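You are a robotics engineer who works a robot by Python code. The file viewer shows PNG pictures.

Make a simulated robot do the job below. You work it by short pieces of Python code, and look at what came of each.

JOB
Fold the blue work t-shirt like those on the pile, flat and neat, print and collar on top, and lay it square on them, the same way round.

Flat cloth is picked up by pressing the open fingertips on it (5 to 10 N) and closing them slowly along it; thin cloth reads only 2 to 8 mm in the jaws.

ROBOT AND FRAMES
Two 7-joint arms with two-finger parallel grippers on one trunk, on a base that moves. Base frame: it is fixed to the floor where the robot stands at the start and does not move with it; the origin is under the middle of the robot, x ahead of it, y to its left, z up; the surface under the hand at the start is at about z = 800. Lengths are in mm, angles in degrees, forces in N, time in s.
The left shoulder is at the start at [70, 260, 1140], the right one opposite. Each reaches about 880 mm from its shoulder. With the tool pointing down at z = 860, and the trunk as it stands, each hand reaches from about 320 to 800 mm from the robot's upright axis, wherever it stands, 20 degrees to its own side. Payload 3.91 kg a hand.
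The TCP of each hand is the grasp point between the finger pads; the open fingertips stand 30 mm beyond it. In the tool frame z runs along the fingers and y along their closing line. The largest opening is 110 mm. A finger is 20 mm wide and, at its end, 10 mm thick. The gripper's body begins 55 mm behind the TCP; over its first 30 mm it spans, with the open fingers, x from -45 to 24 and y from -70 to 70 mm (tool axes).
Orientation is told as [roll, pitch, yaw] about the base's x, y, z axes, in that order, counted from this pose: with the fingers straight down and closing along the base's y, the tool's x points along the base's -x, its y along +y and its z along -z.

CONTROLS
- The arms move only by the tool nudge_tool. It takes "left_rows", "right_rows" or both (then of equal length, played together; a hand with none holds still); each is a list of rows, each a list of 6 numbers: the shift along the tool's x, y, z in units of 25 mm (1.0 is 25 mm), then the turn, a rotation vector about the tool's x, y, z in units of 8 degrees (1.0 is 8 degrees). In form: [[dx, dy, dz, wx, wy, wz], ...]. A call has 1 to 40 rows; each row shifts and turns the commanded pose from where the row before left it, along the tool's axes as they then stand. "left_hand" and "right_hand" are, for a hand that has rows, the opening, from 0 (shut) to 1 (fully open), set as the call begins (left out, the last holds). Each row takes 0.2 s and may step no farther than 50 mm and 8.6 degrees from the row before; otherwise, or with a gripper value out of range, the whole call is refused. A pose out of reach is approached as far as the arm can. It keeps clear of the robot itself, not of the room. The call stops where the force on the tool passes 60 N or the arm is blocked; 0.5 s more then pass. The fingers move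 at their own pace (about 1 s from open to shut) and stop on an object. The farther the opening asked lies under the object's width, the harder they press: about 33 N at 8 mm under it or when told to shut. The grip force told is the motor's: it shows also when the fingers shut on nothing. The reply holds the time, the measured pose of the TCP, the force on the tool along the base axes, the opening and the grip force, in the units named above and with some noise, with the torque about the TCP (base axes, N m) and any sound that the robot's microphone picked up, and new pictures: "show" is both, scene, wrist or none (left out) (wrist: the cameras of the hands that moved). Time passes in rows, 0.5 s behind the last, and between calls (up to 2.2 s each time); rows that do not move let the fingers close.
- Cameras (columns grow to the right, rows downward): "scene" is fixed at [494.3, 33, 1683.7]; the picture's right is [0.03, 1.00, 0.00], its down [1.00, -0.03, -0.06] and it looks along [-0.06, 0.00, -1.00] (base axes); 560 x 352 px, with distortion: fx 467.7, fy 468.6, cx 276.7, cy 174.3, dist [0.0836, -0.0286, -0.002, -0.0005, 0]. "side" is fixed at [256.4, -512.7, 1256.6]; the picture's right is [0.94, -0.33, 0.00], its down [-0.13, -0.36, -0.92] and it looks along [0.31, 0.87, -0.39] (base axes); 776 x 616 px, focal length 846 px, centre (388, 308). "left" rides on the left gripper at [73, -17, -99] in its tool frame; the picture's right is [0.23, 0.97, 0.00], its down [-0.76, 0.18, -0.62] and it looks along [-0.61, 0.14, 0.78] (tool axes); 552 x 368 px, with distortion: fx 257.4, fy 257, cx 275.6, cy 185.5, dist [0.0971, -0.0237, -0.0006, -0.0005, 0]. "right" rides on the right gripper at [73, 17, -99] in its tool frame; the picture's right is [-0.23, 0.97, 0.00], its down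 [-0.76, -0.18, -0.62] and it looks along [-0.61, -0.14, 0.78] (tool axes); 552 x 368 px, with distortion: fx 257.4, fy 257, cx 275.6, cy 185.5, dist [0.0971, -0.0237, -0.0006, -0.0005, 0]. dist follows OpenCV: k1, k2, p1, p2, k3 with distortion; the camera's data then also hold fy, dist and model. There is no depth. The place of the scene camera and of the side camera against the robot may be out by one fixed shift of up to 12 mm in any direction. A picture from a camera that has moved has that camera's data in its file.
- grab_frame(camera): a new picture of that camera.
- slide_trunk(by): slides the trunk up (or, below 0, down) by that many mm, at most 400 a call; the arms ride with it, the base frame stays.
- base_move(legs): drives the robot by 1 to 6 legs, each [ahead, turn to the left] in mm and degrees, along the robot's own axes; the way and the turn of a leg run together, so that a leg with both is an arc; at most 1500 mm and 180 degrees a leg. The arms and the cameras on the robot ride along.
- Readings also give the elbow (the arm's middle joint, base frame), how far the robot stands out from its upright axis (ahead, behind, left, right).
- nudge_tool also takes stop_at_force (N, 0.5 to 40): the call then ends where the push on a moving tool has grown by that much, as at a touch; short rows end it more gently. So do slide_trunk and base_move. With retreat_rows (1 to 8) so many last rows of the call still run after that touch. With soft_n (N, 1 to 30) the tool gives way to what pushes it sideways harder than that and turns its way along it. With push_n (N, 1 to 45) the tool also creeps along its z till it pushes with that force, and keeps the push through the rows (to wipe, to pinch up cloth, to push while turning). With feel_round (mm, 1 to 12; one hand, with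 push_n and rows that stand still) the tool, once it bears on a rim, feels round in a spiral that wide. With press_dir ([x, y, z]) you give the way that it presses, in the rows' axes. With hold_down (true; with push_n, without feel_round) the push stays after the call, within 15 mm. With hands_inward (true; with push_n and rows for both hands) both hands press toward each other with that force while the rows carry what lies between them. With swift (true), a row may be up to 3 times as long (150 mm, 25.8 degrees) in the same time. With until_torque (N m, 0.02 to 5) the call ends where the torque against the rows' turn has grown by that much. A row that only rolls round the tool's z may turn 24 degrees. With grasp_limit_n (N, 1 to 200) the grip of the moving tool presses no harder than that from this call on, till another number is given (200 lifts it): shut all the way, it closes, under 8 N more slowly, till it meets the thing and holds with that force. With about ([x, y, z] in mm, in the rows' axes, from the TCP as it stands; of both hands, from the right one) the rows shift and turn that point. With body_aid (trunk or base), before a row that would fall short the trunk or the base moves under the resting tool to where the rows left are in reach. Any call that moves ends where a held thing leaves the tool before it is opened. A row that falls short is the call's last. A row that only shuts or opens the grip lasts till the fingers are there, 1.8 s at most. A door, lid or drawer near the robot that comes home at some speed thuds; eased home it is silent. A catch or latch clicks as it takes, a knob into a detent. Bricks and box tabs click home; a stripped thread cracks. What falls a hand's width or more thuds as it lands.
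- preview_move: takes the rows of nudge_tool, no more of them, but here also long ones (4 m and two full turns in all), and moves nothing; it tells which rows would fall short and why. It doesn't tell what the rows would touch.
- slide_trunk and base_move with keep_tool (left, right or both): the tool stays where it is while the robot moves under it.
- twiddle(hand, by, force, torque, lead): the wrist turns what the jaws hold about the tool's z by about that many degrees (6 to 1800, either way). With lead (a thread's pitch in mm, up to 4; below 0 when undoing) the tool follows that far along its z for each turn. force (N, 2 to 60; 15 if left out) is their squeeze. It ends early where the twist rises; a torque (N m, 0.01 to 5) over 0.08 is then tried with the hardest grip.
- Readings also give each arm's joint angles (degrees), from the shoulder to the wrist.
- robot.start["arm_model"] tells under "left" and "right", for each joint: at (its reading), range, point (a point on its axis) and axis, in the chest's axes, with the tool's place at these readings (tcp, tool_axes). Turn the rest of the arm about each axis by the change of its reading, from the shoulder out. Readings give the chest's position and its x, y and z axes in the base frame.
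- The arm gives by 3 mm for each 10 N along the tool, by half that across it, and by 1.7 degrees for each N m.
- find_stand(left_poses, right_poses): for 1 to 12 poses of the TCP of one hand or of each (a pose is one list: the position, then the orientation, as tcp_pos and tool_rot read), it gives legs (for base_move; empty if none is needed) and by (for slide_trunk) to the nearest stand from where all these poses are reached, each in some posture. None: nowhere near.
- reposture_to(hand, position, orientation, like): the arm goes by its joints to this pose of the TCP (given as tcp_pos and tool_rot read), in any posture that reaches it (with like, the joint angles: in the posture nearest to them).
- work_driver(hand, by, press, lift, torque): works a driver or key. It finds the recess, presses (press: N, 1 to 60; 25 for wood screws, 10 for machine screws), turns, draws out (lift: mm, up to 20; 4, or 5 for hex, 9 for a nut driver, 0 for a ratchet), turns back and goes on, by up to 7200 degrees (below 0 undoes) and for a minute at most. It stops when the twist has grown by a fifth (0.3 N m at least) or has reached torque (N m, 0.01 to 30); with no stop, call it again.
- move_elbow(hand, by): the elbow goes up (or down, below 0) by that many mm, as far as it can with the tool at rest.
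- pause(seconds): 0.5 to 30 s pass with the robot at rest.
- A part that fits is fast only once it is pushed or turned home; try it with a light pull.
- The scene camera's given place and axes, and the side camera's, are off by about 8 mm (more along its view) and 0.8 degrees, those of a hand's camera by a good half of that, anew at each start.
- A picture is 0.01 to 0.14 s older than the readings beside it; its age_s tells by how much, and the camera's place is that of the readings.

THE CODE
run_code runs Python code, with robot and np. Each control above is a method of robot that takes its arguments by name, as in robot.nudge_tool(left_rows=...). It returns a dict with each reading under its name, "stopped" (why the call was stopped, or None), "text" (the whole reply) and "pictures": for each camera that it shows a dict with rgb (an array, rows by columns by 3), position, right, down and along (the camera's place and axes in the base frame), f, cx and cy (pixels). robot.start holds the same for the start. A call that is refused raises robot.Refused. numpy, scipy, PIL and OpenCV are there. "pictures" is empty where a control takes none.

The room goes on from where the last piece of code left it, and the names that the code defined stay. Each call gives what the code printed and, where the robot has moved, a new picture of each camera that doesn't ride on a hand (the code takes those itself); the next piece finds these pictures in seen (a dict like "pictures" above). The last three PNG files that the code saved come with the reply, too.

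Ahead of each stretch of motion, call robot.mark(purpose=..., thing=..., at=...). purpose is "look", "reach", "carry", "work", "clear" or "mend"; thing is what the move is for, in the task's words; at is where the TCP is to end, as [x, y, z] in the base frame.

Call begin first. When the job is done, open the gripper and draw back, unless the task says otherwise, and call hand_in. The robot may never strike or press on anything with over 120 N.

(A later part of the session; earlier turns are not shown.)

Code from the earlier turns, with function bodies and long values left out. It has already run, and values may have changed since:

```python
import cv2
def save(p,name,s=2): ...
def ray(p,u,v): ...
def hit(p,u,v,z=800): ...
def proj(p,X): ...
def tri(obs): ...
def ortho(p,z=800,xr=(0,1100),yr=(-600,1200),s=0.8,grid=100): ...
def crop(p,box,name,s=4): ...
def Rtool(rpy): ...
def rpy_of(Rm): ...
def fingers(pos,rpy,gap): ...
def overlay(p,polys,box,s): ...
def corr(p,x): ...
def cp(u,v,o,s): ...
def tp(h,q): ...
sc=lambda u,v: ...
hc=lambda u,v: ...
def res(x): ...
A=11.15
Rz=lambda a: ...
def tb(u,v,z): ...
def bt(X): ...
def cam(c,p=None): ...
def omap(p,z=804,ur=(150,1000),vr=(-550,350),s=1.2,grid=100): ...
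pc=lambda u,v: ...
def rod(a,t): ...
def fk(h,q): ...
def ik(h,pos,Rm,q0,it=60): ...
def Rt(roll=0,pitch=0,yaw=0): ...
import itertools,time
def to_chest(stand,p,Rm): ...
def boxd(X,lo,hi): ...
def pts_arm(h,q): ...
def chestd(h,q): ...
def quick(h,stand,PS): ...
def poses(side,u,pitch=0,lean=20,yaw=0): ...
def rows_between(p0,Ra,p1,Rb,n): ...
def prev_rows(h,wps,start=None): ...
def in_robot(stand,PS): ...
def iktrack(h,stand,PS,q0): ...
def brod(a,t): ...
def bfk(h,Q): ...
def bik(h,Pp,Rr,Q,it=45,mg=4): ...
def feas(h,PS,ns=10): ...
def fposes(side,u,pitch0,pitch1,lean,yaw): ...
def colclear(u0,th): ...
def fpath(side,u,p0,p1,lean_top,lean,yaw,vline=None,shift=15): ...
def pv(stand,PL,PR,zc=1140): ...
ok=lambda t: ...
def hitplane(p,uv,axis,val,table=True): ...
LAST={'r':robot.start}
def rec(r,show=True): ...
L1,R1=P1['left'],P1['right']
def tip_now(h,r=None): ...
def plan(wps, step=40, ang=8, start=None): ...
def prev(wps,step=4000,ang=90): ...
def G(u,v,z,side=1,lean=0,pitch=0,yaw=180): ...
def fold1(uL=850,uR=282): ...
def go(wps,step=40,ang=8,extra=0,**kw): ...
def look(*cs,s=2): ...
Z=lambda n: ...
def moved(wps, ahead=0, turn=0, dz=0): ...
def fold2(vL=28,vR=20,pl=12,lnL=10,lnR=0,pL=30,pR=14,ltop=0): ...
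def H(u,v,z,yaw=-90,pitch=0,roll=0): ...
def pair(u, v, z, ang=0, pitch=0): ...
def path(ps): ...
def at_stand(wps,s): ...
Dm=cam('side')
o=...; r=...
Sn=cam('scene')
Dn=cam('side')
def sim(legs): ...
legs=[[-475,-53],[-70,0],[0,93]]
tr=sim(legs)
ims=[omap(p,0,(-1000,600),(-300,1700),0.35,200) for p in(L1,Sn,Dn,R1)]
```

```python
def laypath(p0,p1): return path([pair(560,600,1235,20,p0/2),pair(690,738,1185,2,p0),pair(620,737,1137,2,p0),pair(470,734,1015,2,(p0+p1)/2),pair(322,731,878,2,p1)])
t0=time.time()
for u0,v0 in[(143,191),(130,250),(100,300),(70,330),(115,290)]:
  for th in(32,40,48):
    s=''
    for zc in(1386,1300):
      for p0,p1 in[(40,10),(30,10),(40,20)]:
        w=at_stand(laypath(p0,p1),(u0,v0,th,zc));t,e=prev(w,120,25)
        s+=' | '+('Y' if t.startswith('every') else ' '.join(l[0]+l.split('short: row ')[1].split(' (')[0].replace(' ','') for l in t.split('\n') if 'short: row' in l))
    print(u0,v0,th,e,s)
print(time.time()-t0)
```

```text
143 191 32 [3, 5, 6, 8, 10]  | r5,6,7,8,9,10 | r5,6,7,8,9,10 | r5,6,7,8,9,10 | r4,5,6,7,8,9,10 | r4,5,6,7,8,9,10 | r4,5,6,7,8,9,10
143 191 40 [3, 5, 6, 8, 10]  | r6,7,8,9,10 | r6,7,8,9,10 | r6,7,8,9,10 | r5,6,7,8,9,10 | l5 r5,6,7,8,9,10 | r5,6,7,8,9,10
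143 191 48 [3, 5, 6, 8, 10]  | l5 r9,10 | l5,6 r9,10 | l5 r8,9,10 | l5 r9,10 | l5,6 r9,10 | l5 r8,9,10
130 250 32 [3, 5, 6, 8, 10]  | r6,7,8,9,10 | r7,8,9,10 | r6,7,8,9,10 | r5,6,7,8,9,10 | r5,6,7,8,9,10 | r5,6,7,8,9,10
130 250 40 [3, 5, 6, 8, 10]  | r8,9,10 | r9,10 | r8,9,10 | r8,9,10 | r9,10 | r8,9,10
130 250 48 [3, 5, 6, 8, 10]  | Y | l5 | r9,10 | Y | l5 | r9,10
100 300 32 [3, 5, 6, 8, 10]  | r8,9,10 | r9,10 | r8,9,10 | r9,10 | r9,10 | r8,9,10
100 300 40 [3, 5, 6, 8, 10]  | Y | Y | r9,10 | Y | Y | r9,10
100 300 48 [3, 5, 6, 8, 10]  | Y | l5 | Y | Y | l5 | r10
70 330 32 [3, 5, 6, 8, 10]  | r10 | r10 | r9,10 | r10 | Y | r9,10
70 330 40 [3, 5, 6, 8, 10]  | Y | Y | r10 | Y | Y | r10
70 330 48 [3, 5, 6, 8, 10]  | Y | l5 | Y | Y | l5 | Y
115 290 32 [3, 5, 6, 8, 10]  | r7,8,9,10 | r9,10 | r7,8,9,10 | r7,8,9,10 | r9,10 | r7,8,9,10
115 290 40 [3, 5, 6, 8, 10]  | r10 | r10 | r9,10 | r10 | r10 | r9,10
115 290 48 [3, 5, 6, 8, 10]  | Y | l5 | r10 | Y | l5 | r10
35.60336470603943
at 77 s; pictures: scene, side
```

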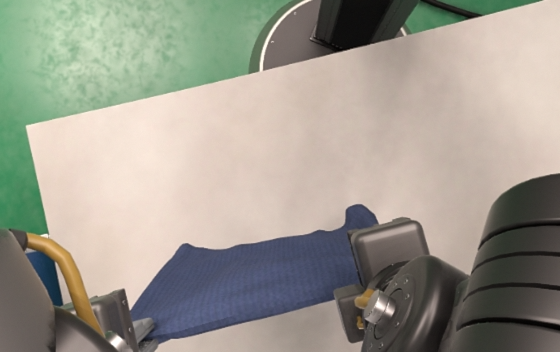

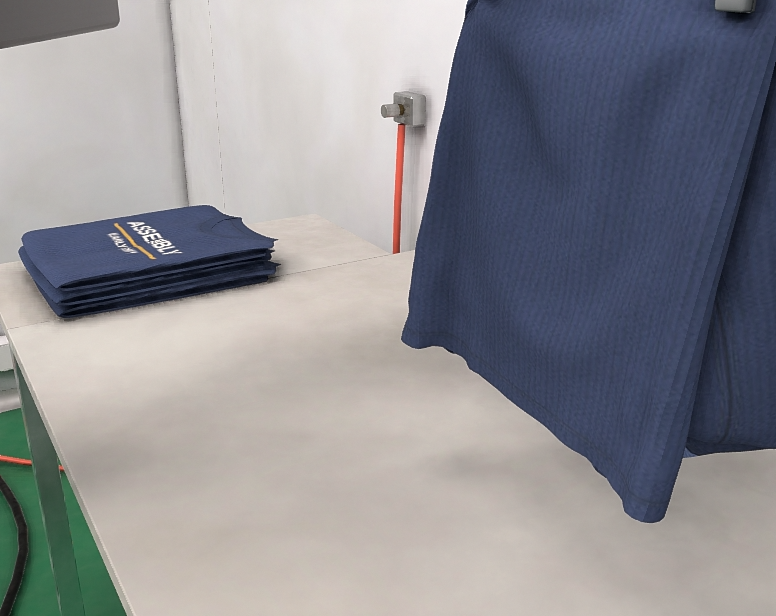

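```python
legs=[[-135,0],[0,82],[50,0]];tr=sim(legs);s=tuple(tr[-1])+(1386,);print(s)
def laypath(p0,p1): return path([pair(540,720,1245,45,10),pair(660,738,1225,8,p0-5),pair(692,738,1185,2,p0),pair(620,737,1137,2,p0),pair(470,734,1015,2,(p0+p1)/2),pair(318,731,878,2,p1)])
T_=[prev(at_stand(laypath(*p),s),60,12)[0] for p in[(40,10),(35,15),(30,10)]];print(T_)
if T_[0].startswith('every'):
    robot.mark(purpose='carry',thing='blue work t-shirt to the pile',at=[float(x) for x in tb(320,843,905)])
    r=rec(robot.base_move(legs=legs))
    o=look('left','right')
```

```text
(np.float64(70.23976787620501), np.float64(307.2585660219846), np.float64(45.14999999999999), 1386)
['every row is in reach', 'left hand would fall short: row 9 (row 9: joint 3 at its end (1 is at the shoulder); short by 20.0 mm and 3.0 degrees; another posture of the arm reaches the last pose; with body_aid the robot looks for a place from which the rows are in reach)', 'left hand would fall short: row 8, 9 (row 8: joint 3 at its end (1 is at the shoulder); short by 12.0 mm and 2.0 degrees; another posture of the arm reaches the last pose; with body_aid the robot looks for a place from which the rows are in reach)']
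t 82.7 stopped None
  left tip [ 317.4  724.1 1227.4] z [-0.02 -0.01 -1.  ] y [ 0.11  0.99 -0.01] F [ 1.4  0.5 -0.5] gap 7.2 26.7 q [124, 17, -110, 113, -69, 27, 134]
  right tip [ 540.1  696.8 1225.9] z [-0.01 -0.01 -1.  ] y [ 0.11  0.99 -0.01] F [-0.2 -0.1 -0.6] gap 6.9 19.0 q [120, -2, -124, 70, -68, 40, -148]
  base [ 69. 309.] 45.0 chest z 1385.4
at 83 s; pictures: scene, side, left.png, right.png
```

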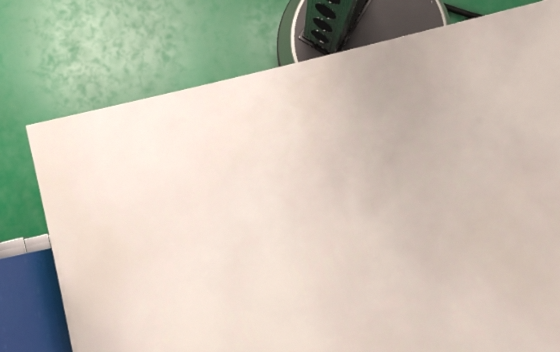

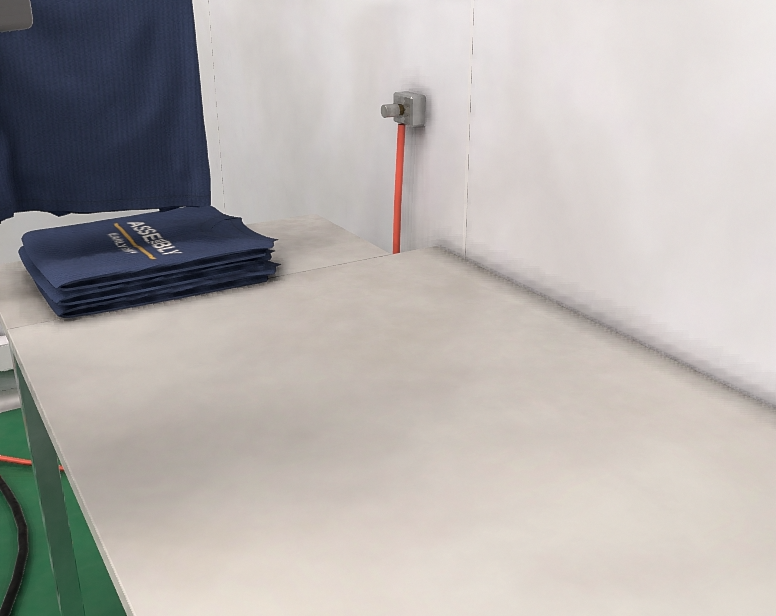

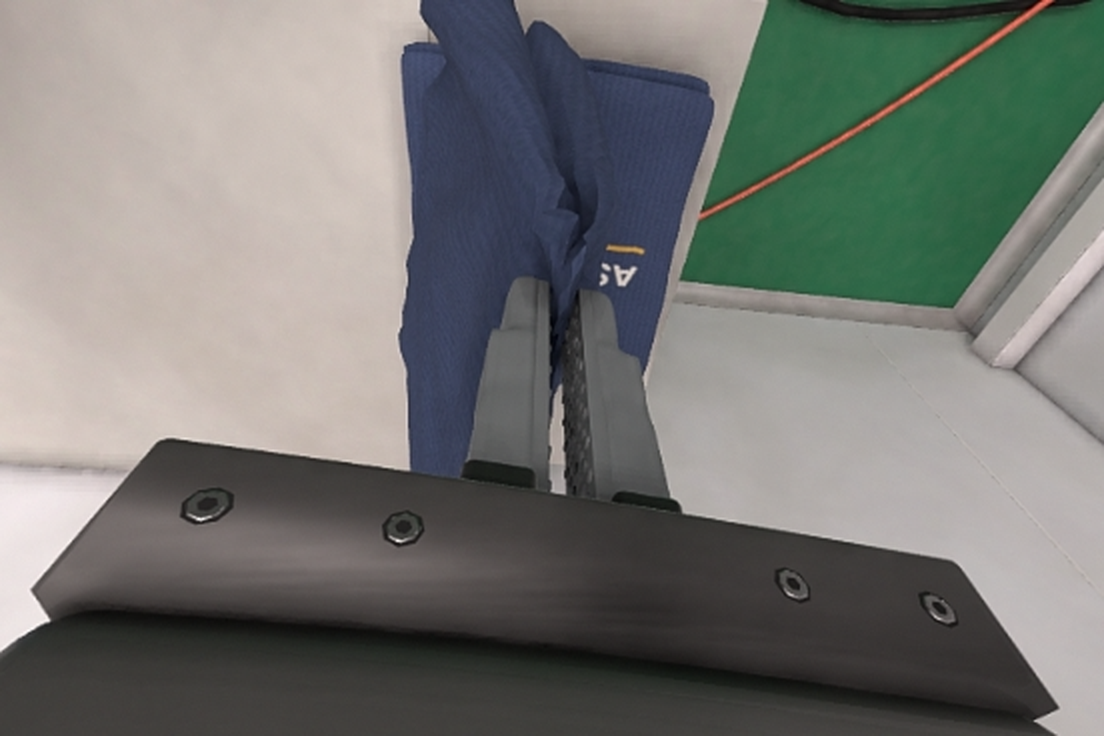

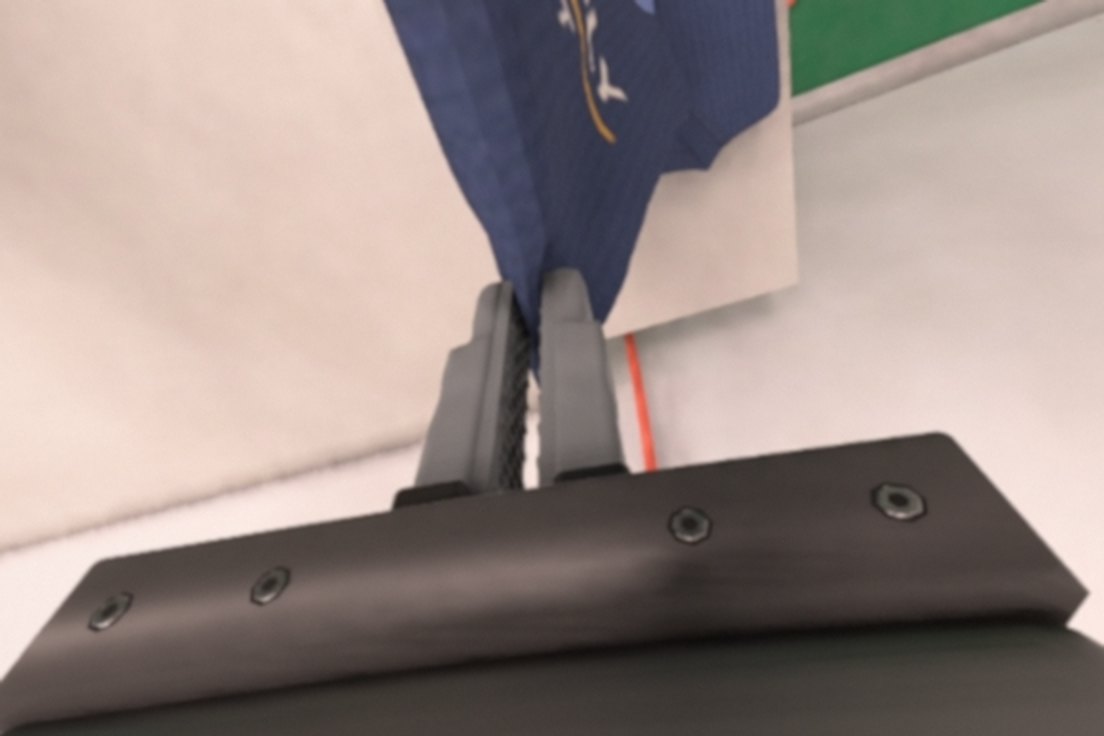

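```python
ps=[]
for k in range(1,17):
    s_=k/16;e_=s_*s_*(3-2*s_)*0.6+s_*0.4
    ps.append(pair(429+(688-429)*e_,710+(738-710)*e_,1227+16*np.sin(np.pi*s_)-15*s_,83+(2-83)*e_,40*e_**1.5))
rest=[pair(692,738,1180,2,40),pair(620,737,1137,2,40),pair(470,734,1015,2,27),pair(318,731,878,2,15)]
t,e=prev(path(ps+rest),60,12);print(t,e)
if t.startswith('every'):
    r=go(path(ps),step=45,ang=8.4)
    o=look('left','right');Dn=cam('side');crop(Dn,(0,0,400,350),'a.png',3)
```

```text
every row is in reach [1, 2, 3, 4, 5, 6, 7, 8, 9, 10, 11, 12, 13, 14, 15, 16, 17, 19, 23, 27]
t 90.1 stopped None
  left tip [ 678.5  844.3 1218. ] z [ 0.65  0.03 -0.76] y [0.76 0.03 0.65] F [ 0.1 -0.  -0.1] gap 6.6 25.6 q [102, -10, -129, 33, -29, 30, 29]
  right tip [ 685.5  622.1 1217. ] z [ 0.64  0.03 -0.76] y [0.76 0.03 0.65] F [0.3 0.  0.4] gap 6.7 18.7 q [119, 4, -129, 90, -77, -4, -57]
  base [ 69. 309.] 45.0 chest z 1386.2
at 91 s; pictures: scene, side, left.png, right.png, a.png
```

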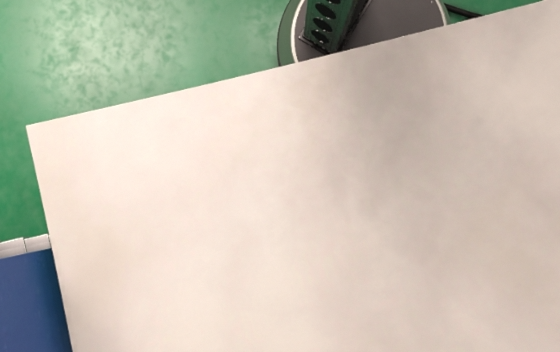

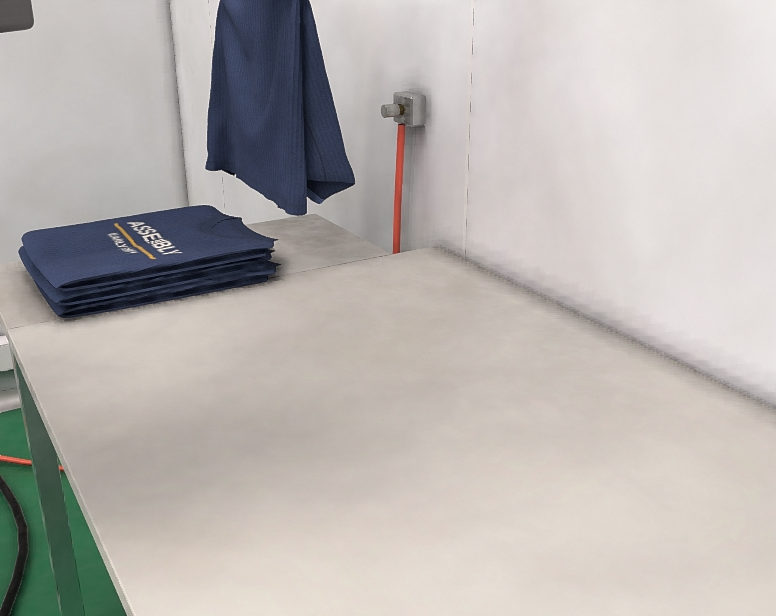

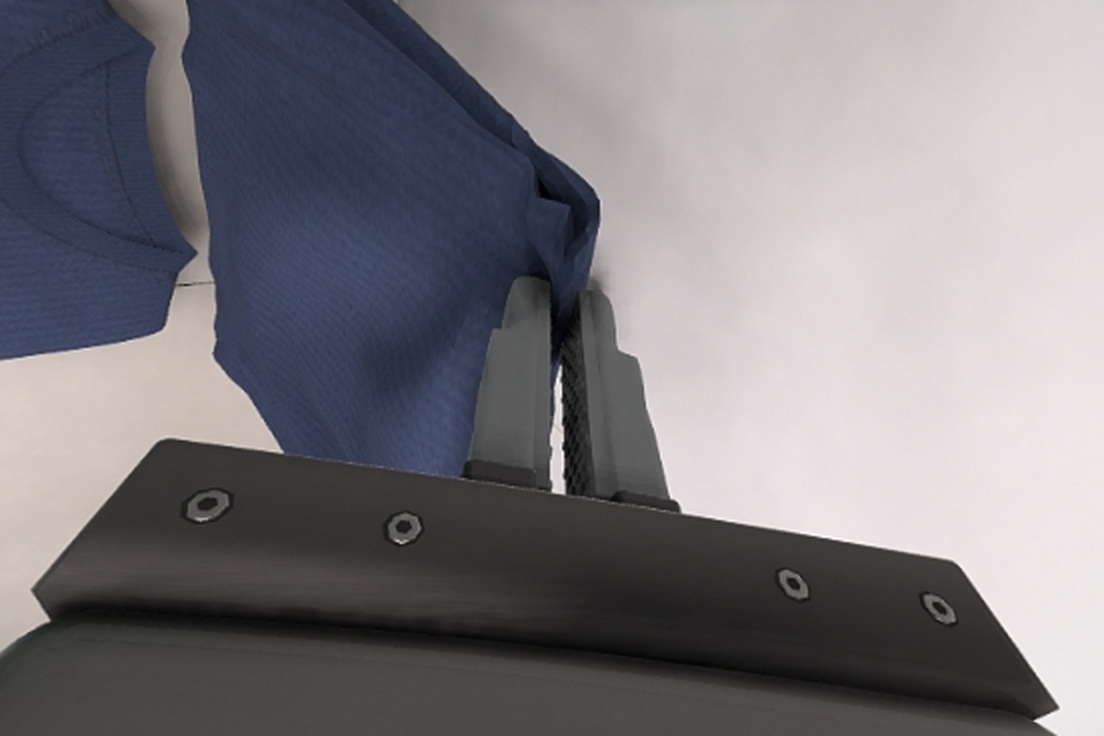

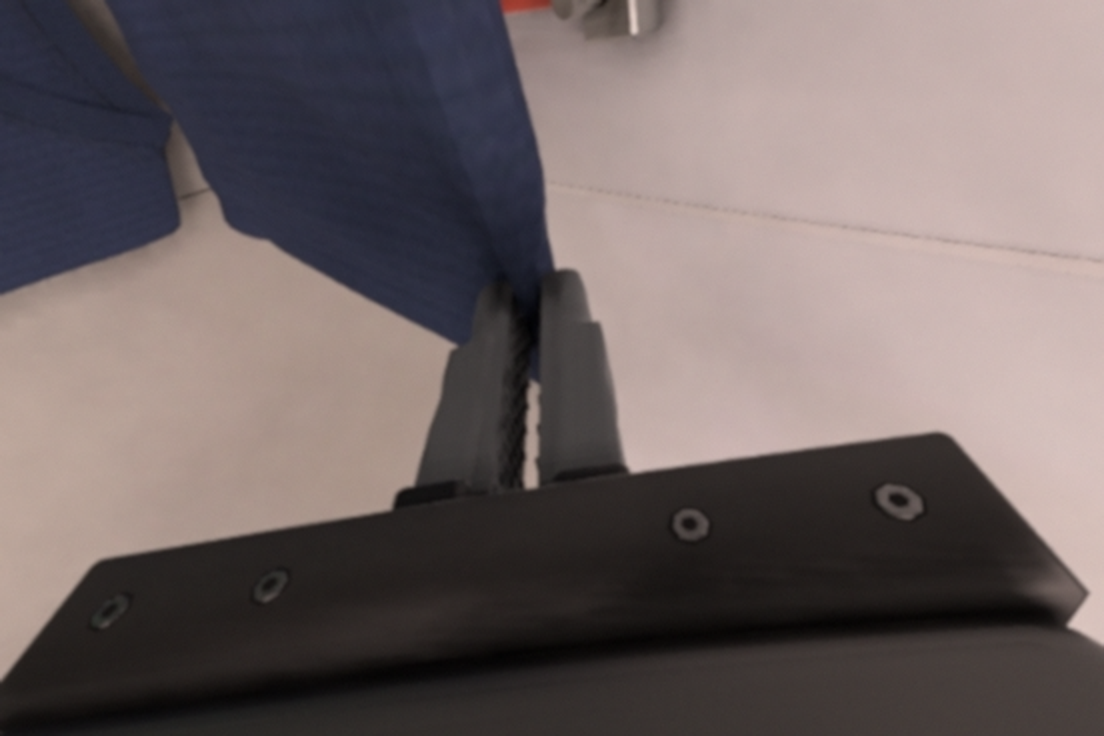

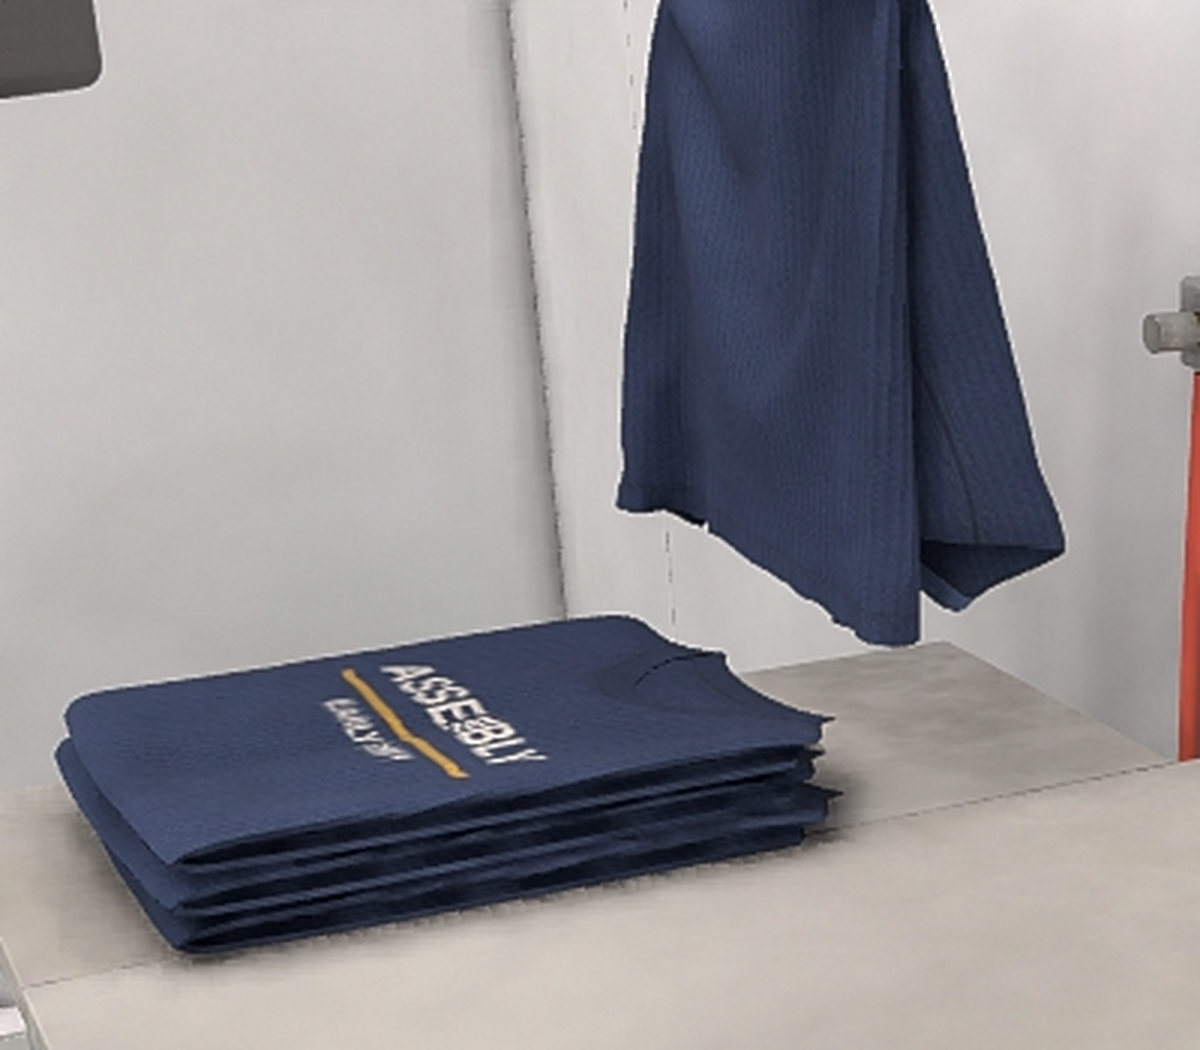

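```python
Lc,Rc=o['left'],o['right'];c3=lambda u,v:cp(u,v,(0,0),3)
for n,ob in{'hemR':[(Dn,*c3(868,642)),(Lc,*hc(215,352)),(Rc,*hc(228,224))],'pile neckR':[(Dn,*c3(835,717)),(Lc,*hc(197,253)),(Rc,*hc(173,117))],'pile neckR hands':[(Lc,*hc(197,253)),(Rc,*hc(173,117))],'pile shR':[(Lc,*hc(165,327)),(Rc,*hc(179,228))],'pile neckL':[(Dn,*c3(724,652)),(Lc,*hc(155,47))]}.items():
    X,e=tri(ob);print(n,bt(X).round(),e)
print('hem L',hitplane(Dn,c3(620,505),1,875),'sh R',hitplane(Dn,c3(1062,548),1,600),'neck',hitplane(Dn,c3(960,608),1,660))
print('hem edge',[hitplane(Lc,hc(*q),2,912) for q in[(185,50),(200,170),(212,270),(215,352)]])
print('pile R edge',[hitplane(Lc,hc(*q),2,848) for q in[(5,360),(150,332)]],[hitplane(Rc,hc(*q),2,848) for q in[(5,292),(165,234)]])
```

```text
hemR [662. 601. 899.] [array([-3.3,  1.9]), array([1.9, 2.2]), array([ 1.9, -2. ])]
pile neckR [671. 662. 843.] [array([-1.3,  0.9]), array([1.4, 1.3]), array([ 0.1, -1.3])]
pile neckR hands [671. 660. 835.] [array([-0.,  0.]), array([ 0.1, -0. ])]
pile shR [636. 596. 841.] [array([-2. ,  0.6]), array([ 1.9, -1.1])]
pile neckL [668. 809. 844.] [array([-0.7,  0.3]), array([1.3, 0.6])]
hem L [637. 875. 922.] sh R [780. 600. 935.] neck [749. 660. 893.]
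hem edge [array([667., 827., 912.]), array([665., 760., 912.]), array([663., 689., 912.]), array([657., 616., 912.])]
pile R edge [array([546., 592., 848.]), array([628., 598., 848.])] [array([531., 593., 848.]), array([624., 596., 848.])]
at 91 s; pictures: none, as the robot has not moved
```

```python
robot.mark(purpose='carry',thing='blue work t-shirt, lay it on the pile',at=[float(x) for x in tb(312,842,908)])
ps=[pair(680,734,1180,2,40),pair(660,734,1150,2,40),pair(590,733,1112,2,38),pair(480,732,1018,2,29)]
rest=[pair(380,731,925,2,22),pair(318,730,880,2,18)]
t,e=prev(path(ps+rest),25,8);print(t,e)
if t.startswith('every'):
    r=go(path(ps),step=[15,14,18,21])
    o=look('left','right');Dn=cam('side');crop(Dn,(0,0,400,350),'a.png',3)
```

```text
every row is in reach [2, 4, 8, 14, 20, 23]
t 96.2 stopped None
  left tip [ 476.9  845.  1016.9] z [ 0.49  0.01 -0.87] y [0.87 0.03 0.49] F [-0.2  0.4 -0.2] gap 6.5 24.7 q [94, 18, -124, 82, -31, -3, 23]
  right tip [ 486.9  619.6 1017.6] z [ 0.49  0.02 -0.87] y [0.87 0.03 0.49] F [0.8 0.5 0.4] gap 6.7 18.2 q [100, -13, -128, 97, -74, -8, -27]
  base [ 69. 309.] 45.0 chest z 1384.5
at 96 s; pictures: scene, side, left.png, right.png, a.png
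```

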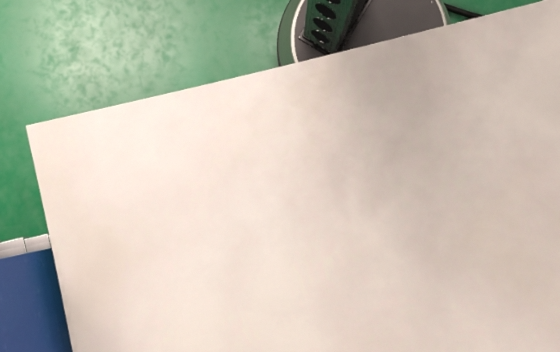

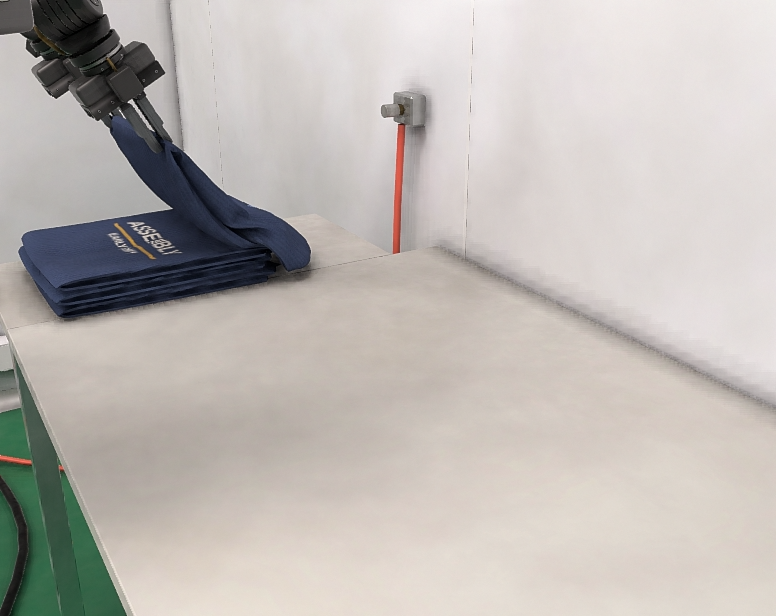

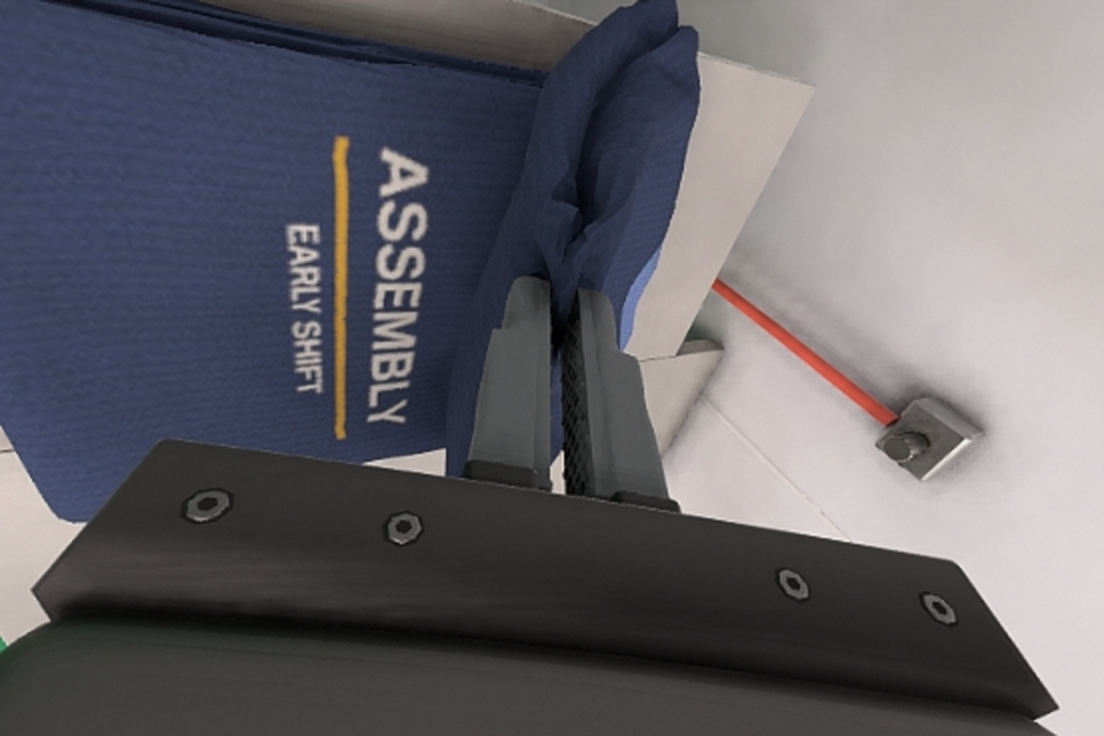

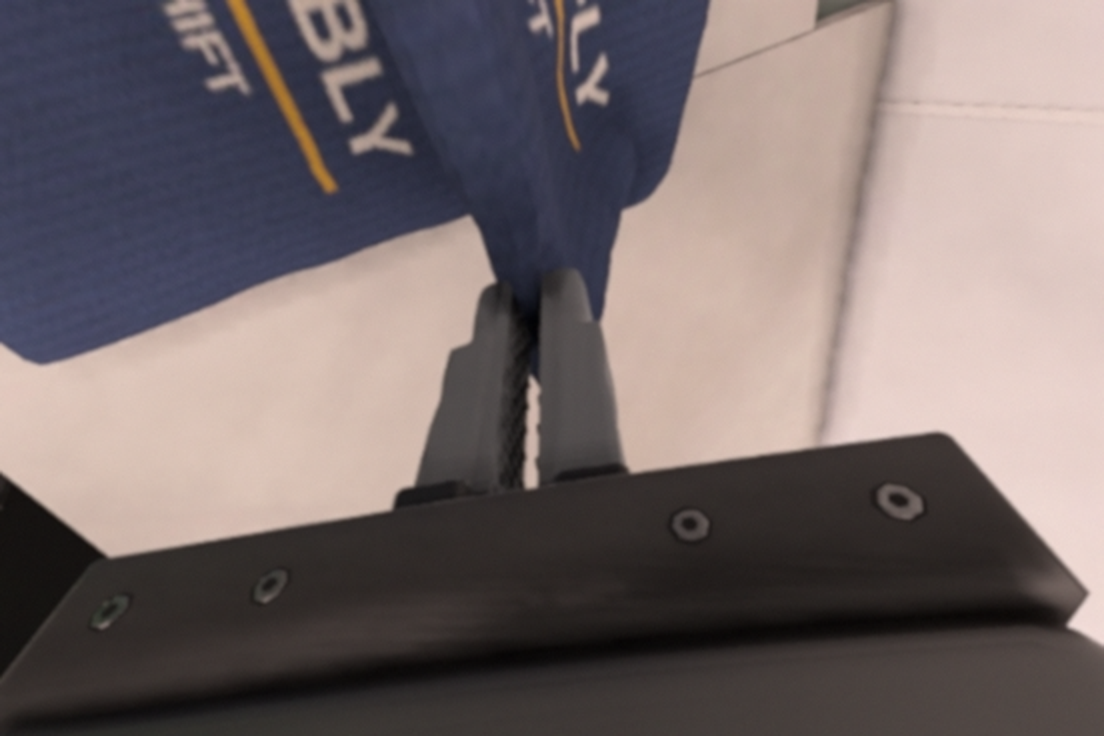

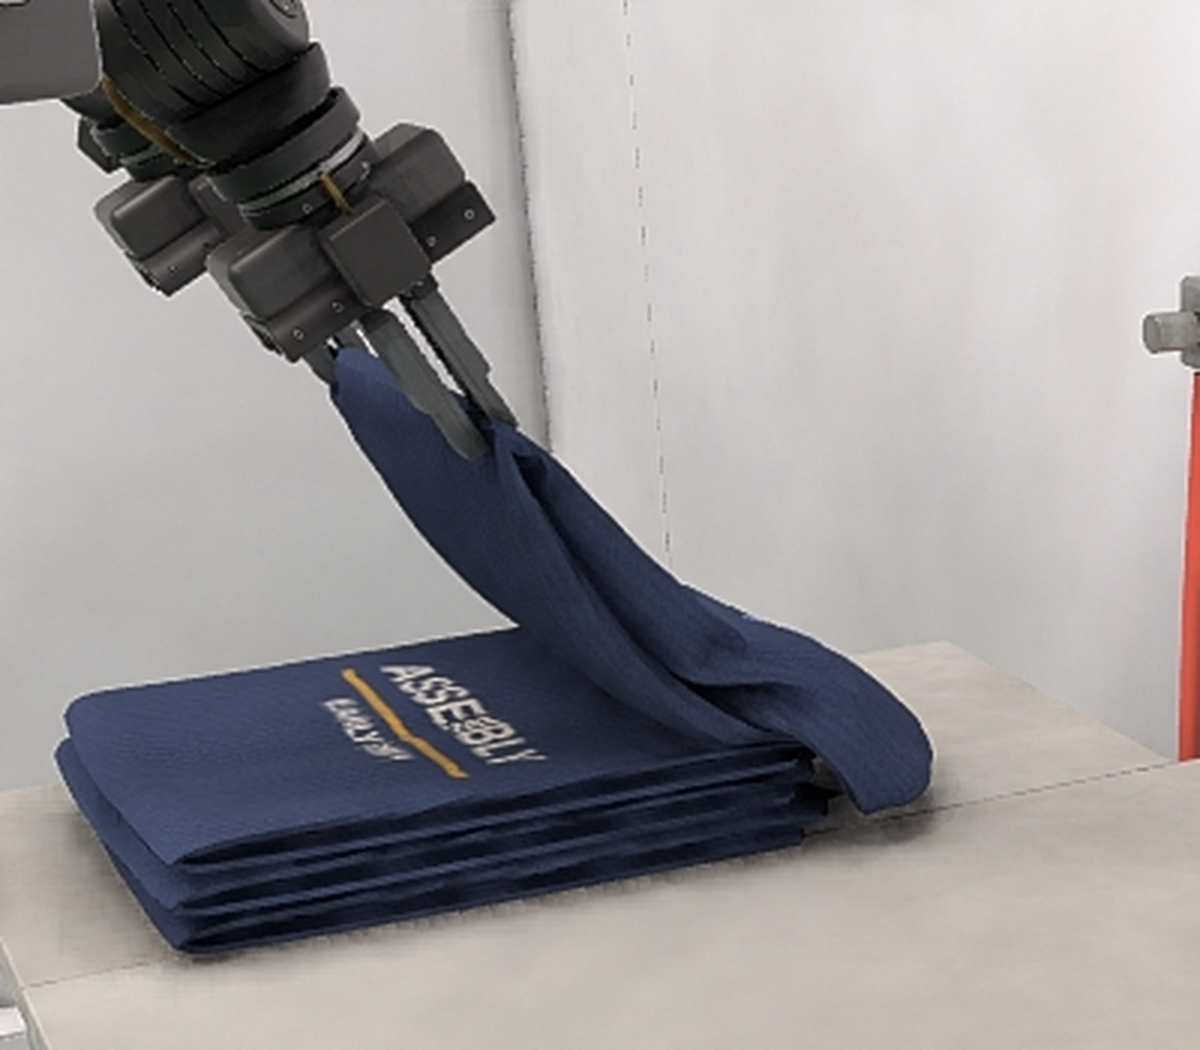

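```python
ps=[pair(385,731,930,2,24),pair(345,730,897,2,21),pair(326,730,882,2,20)]
r=go(path(ps),step=[20,15,9])
o=look('left','right');Dn=cam('side');crop(Dn,(0,100,360,350),'a.png',3.5)
```

```text
t 99.4 stopped None
  left tip [322.5 840.6 885.7] z [ 0.34  0.01 -0.94] y [0.94 0.03 0.34] F [-0.1 -0.8  0.4] gap 6.5 25.2 q [80, 30, -124, 91, -32, -14, 13]
  right tip [329.  616.9 883.2] z [ 0.34  0.01 -0.94] y [0.94 0.04 0.34] F [ 0.6  0.2 -0.2] gap 6.6 18.4 q [75, -24, -124, 80, -78, -19, -27]
  base [ 69. 309.] 45.0 chest z 1384.9
at 100 s; pictures: scene, side, left.png, right.png, a.png
```

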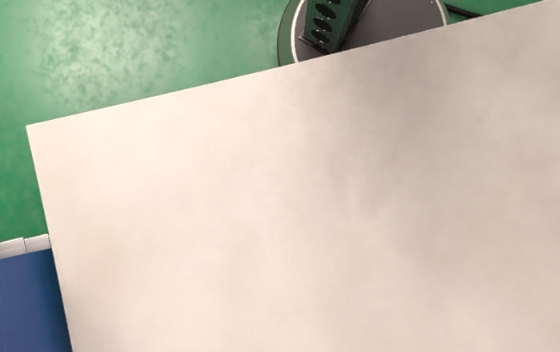

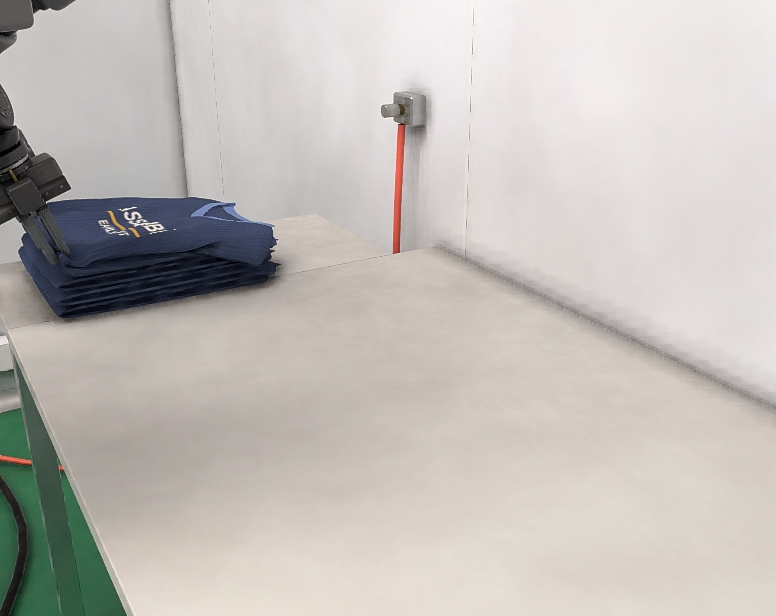

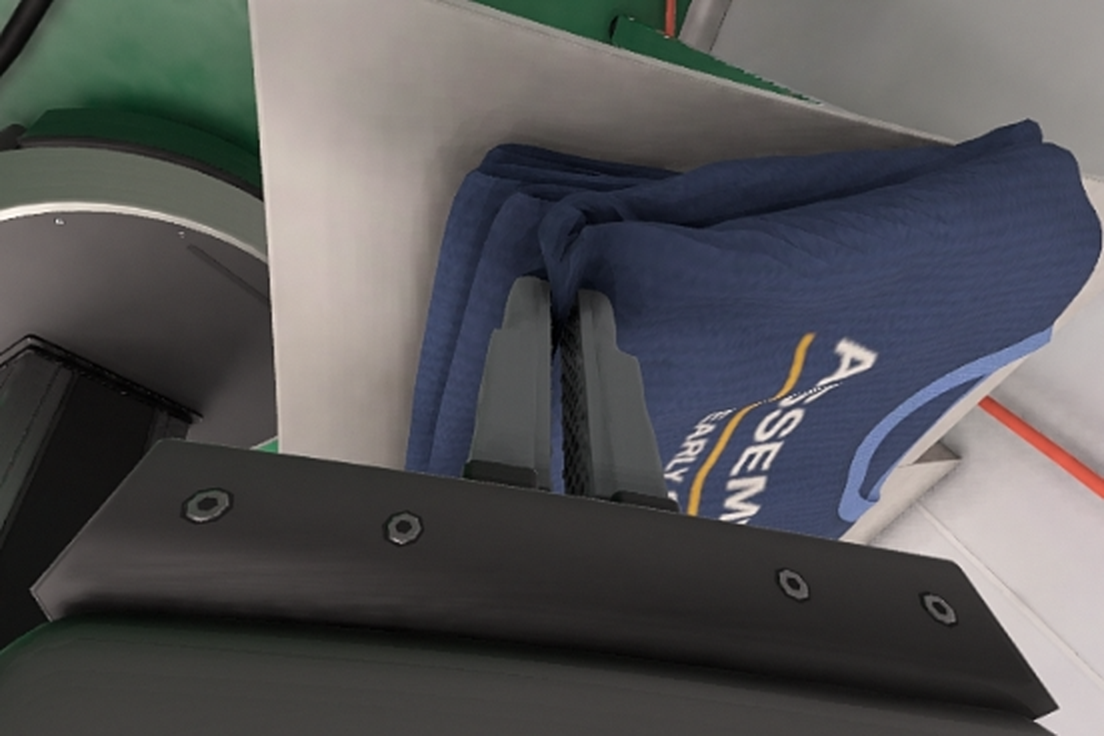

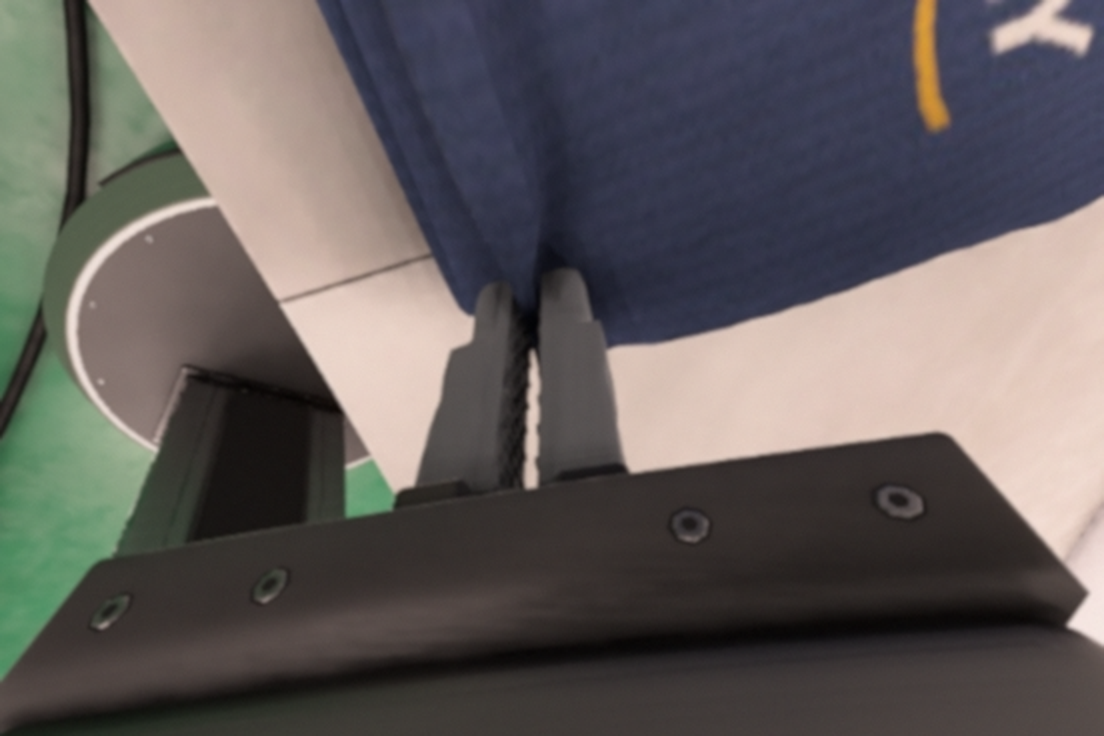

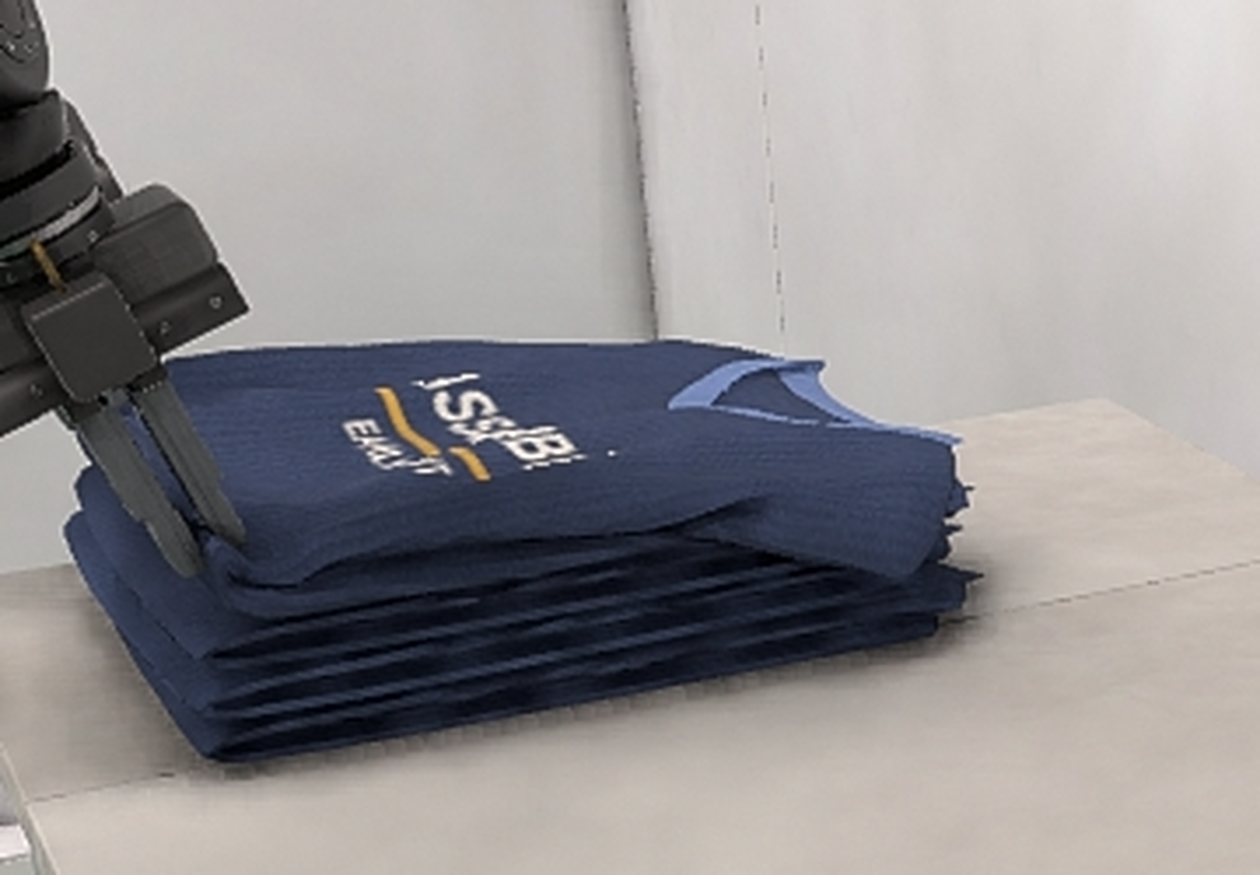

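```python
Lc,Rc=o['left'],o['right'];c4=lambda u,v:cp(u,v,(0,100),3.5)
for n,ob in{'barL':[(Dn,*c4(383,390)),(Lc,*hc(808,335))],'neckL':[(Dn,*c4(822,362)),(Lc,*hc(1050,338))],'collar low':[(Dn,*c4(668,405)),(Lc,*hc(848,470))]}.items():
    X,e=tri(ob);print(n,bt(X).round(),e)
print('barR',[hitplane(Rc,hc(937,128),2,z) for z in(875,885,895)])
print('R edge',[hitplane(Rc,hc(*q),2,870) for q in[(620,345),(800,305),(950,250),(1100,198)]])
print('L edge',[hitplane(Lc,hc(*q),2,868) for q in[(560,195),(700,168),(850,155),(950,145),(1030,120)]],[hitplane(Lc,hc(*q),2,880) for q in[(1055,143),(1100,220)]])
print('sh corner',[hitplane(Dn,c4(905,580),2,z) for z in(835,845,855,865)],'neckR',[hitplane(Dn,c4(962,440),2,z) for z in(865,875,885)])
save(np.hstack([omap(Lc,875,(250,720),(520,950),1.5,50),omap(Dn,875,(250,720),(520,950),1.5,50)]),'a.png',1)
crop(Dn,(150,180,310,300),'b.png',7)
```

```text
barL [449. 828. 878.] [array([-1.4,  2.8]), array([6.3, 2.5])]
neckL [662. 820. 864.] [array([-0.4,  1.9]), array([3.5, 1.3])]
collar low [554. 732. 880.] [array([-0.6,  2. ]), array([3. , 1.7])]
barR [array([471., 622., 875.]), array([458., 627., 885.]), array([446., 632., 895.])]
R edge [array([359., 583., 870.]), array([433., 570., 870.]), array([499., 569., 870.]), array([570., 565., 870.])]
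L edge [array([322., 869., 868.]), array([363., 883., 868.]), array([417., 894., 868.]), array([457., 902., 868.]), array([485., 914., 868.])] [array([485., 911., 880.]), array([550., 890., 880.])]
sh corner [array([604., 582., 835.]), array([594., 555., 845.]), array([583., 528., 855.]), array([572., 502., 865.])] neckR [array([671., 667., 865.]), array([657., 636., 875.]), array([644., 605., 885.])]
at 100 s; pictures: a.png, b.png
```

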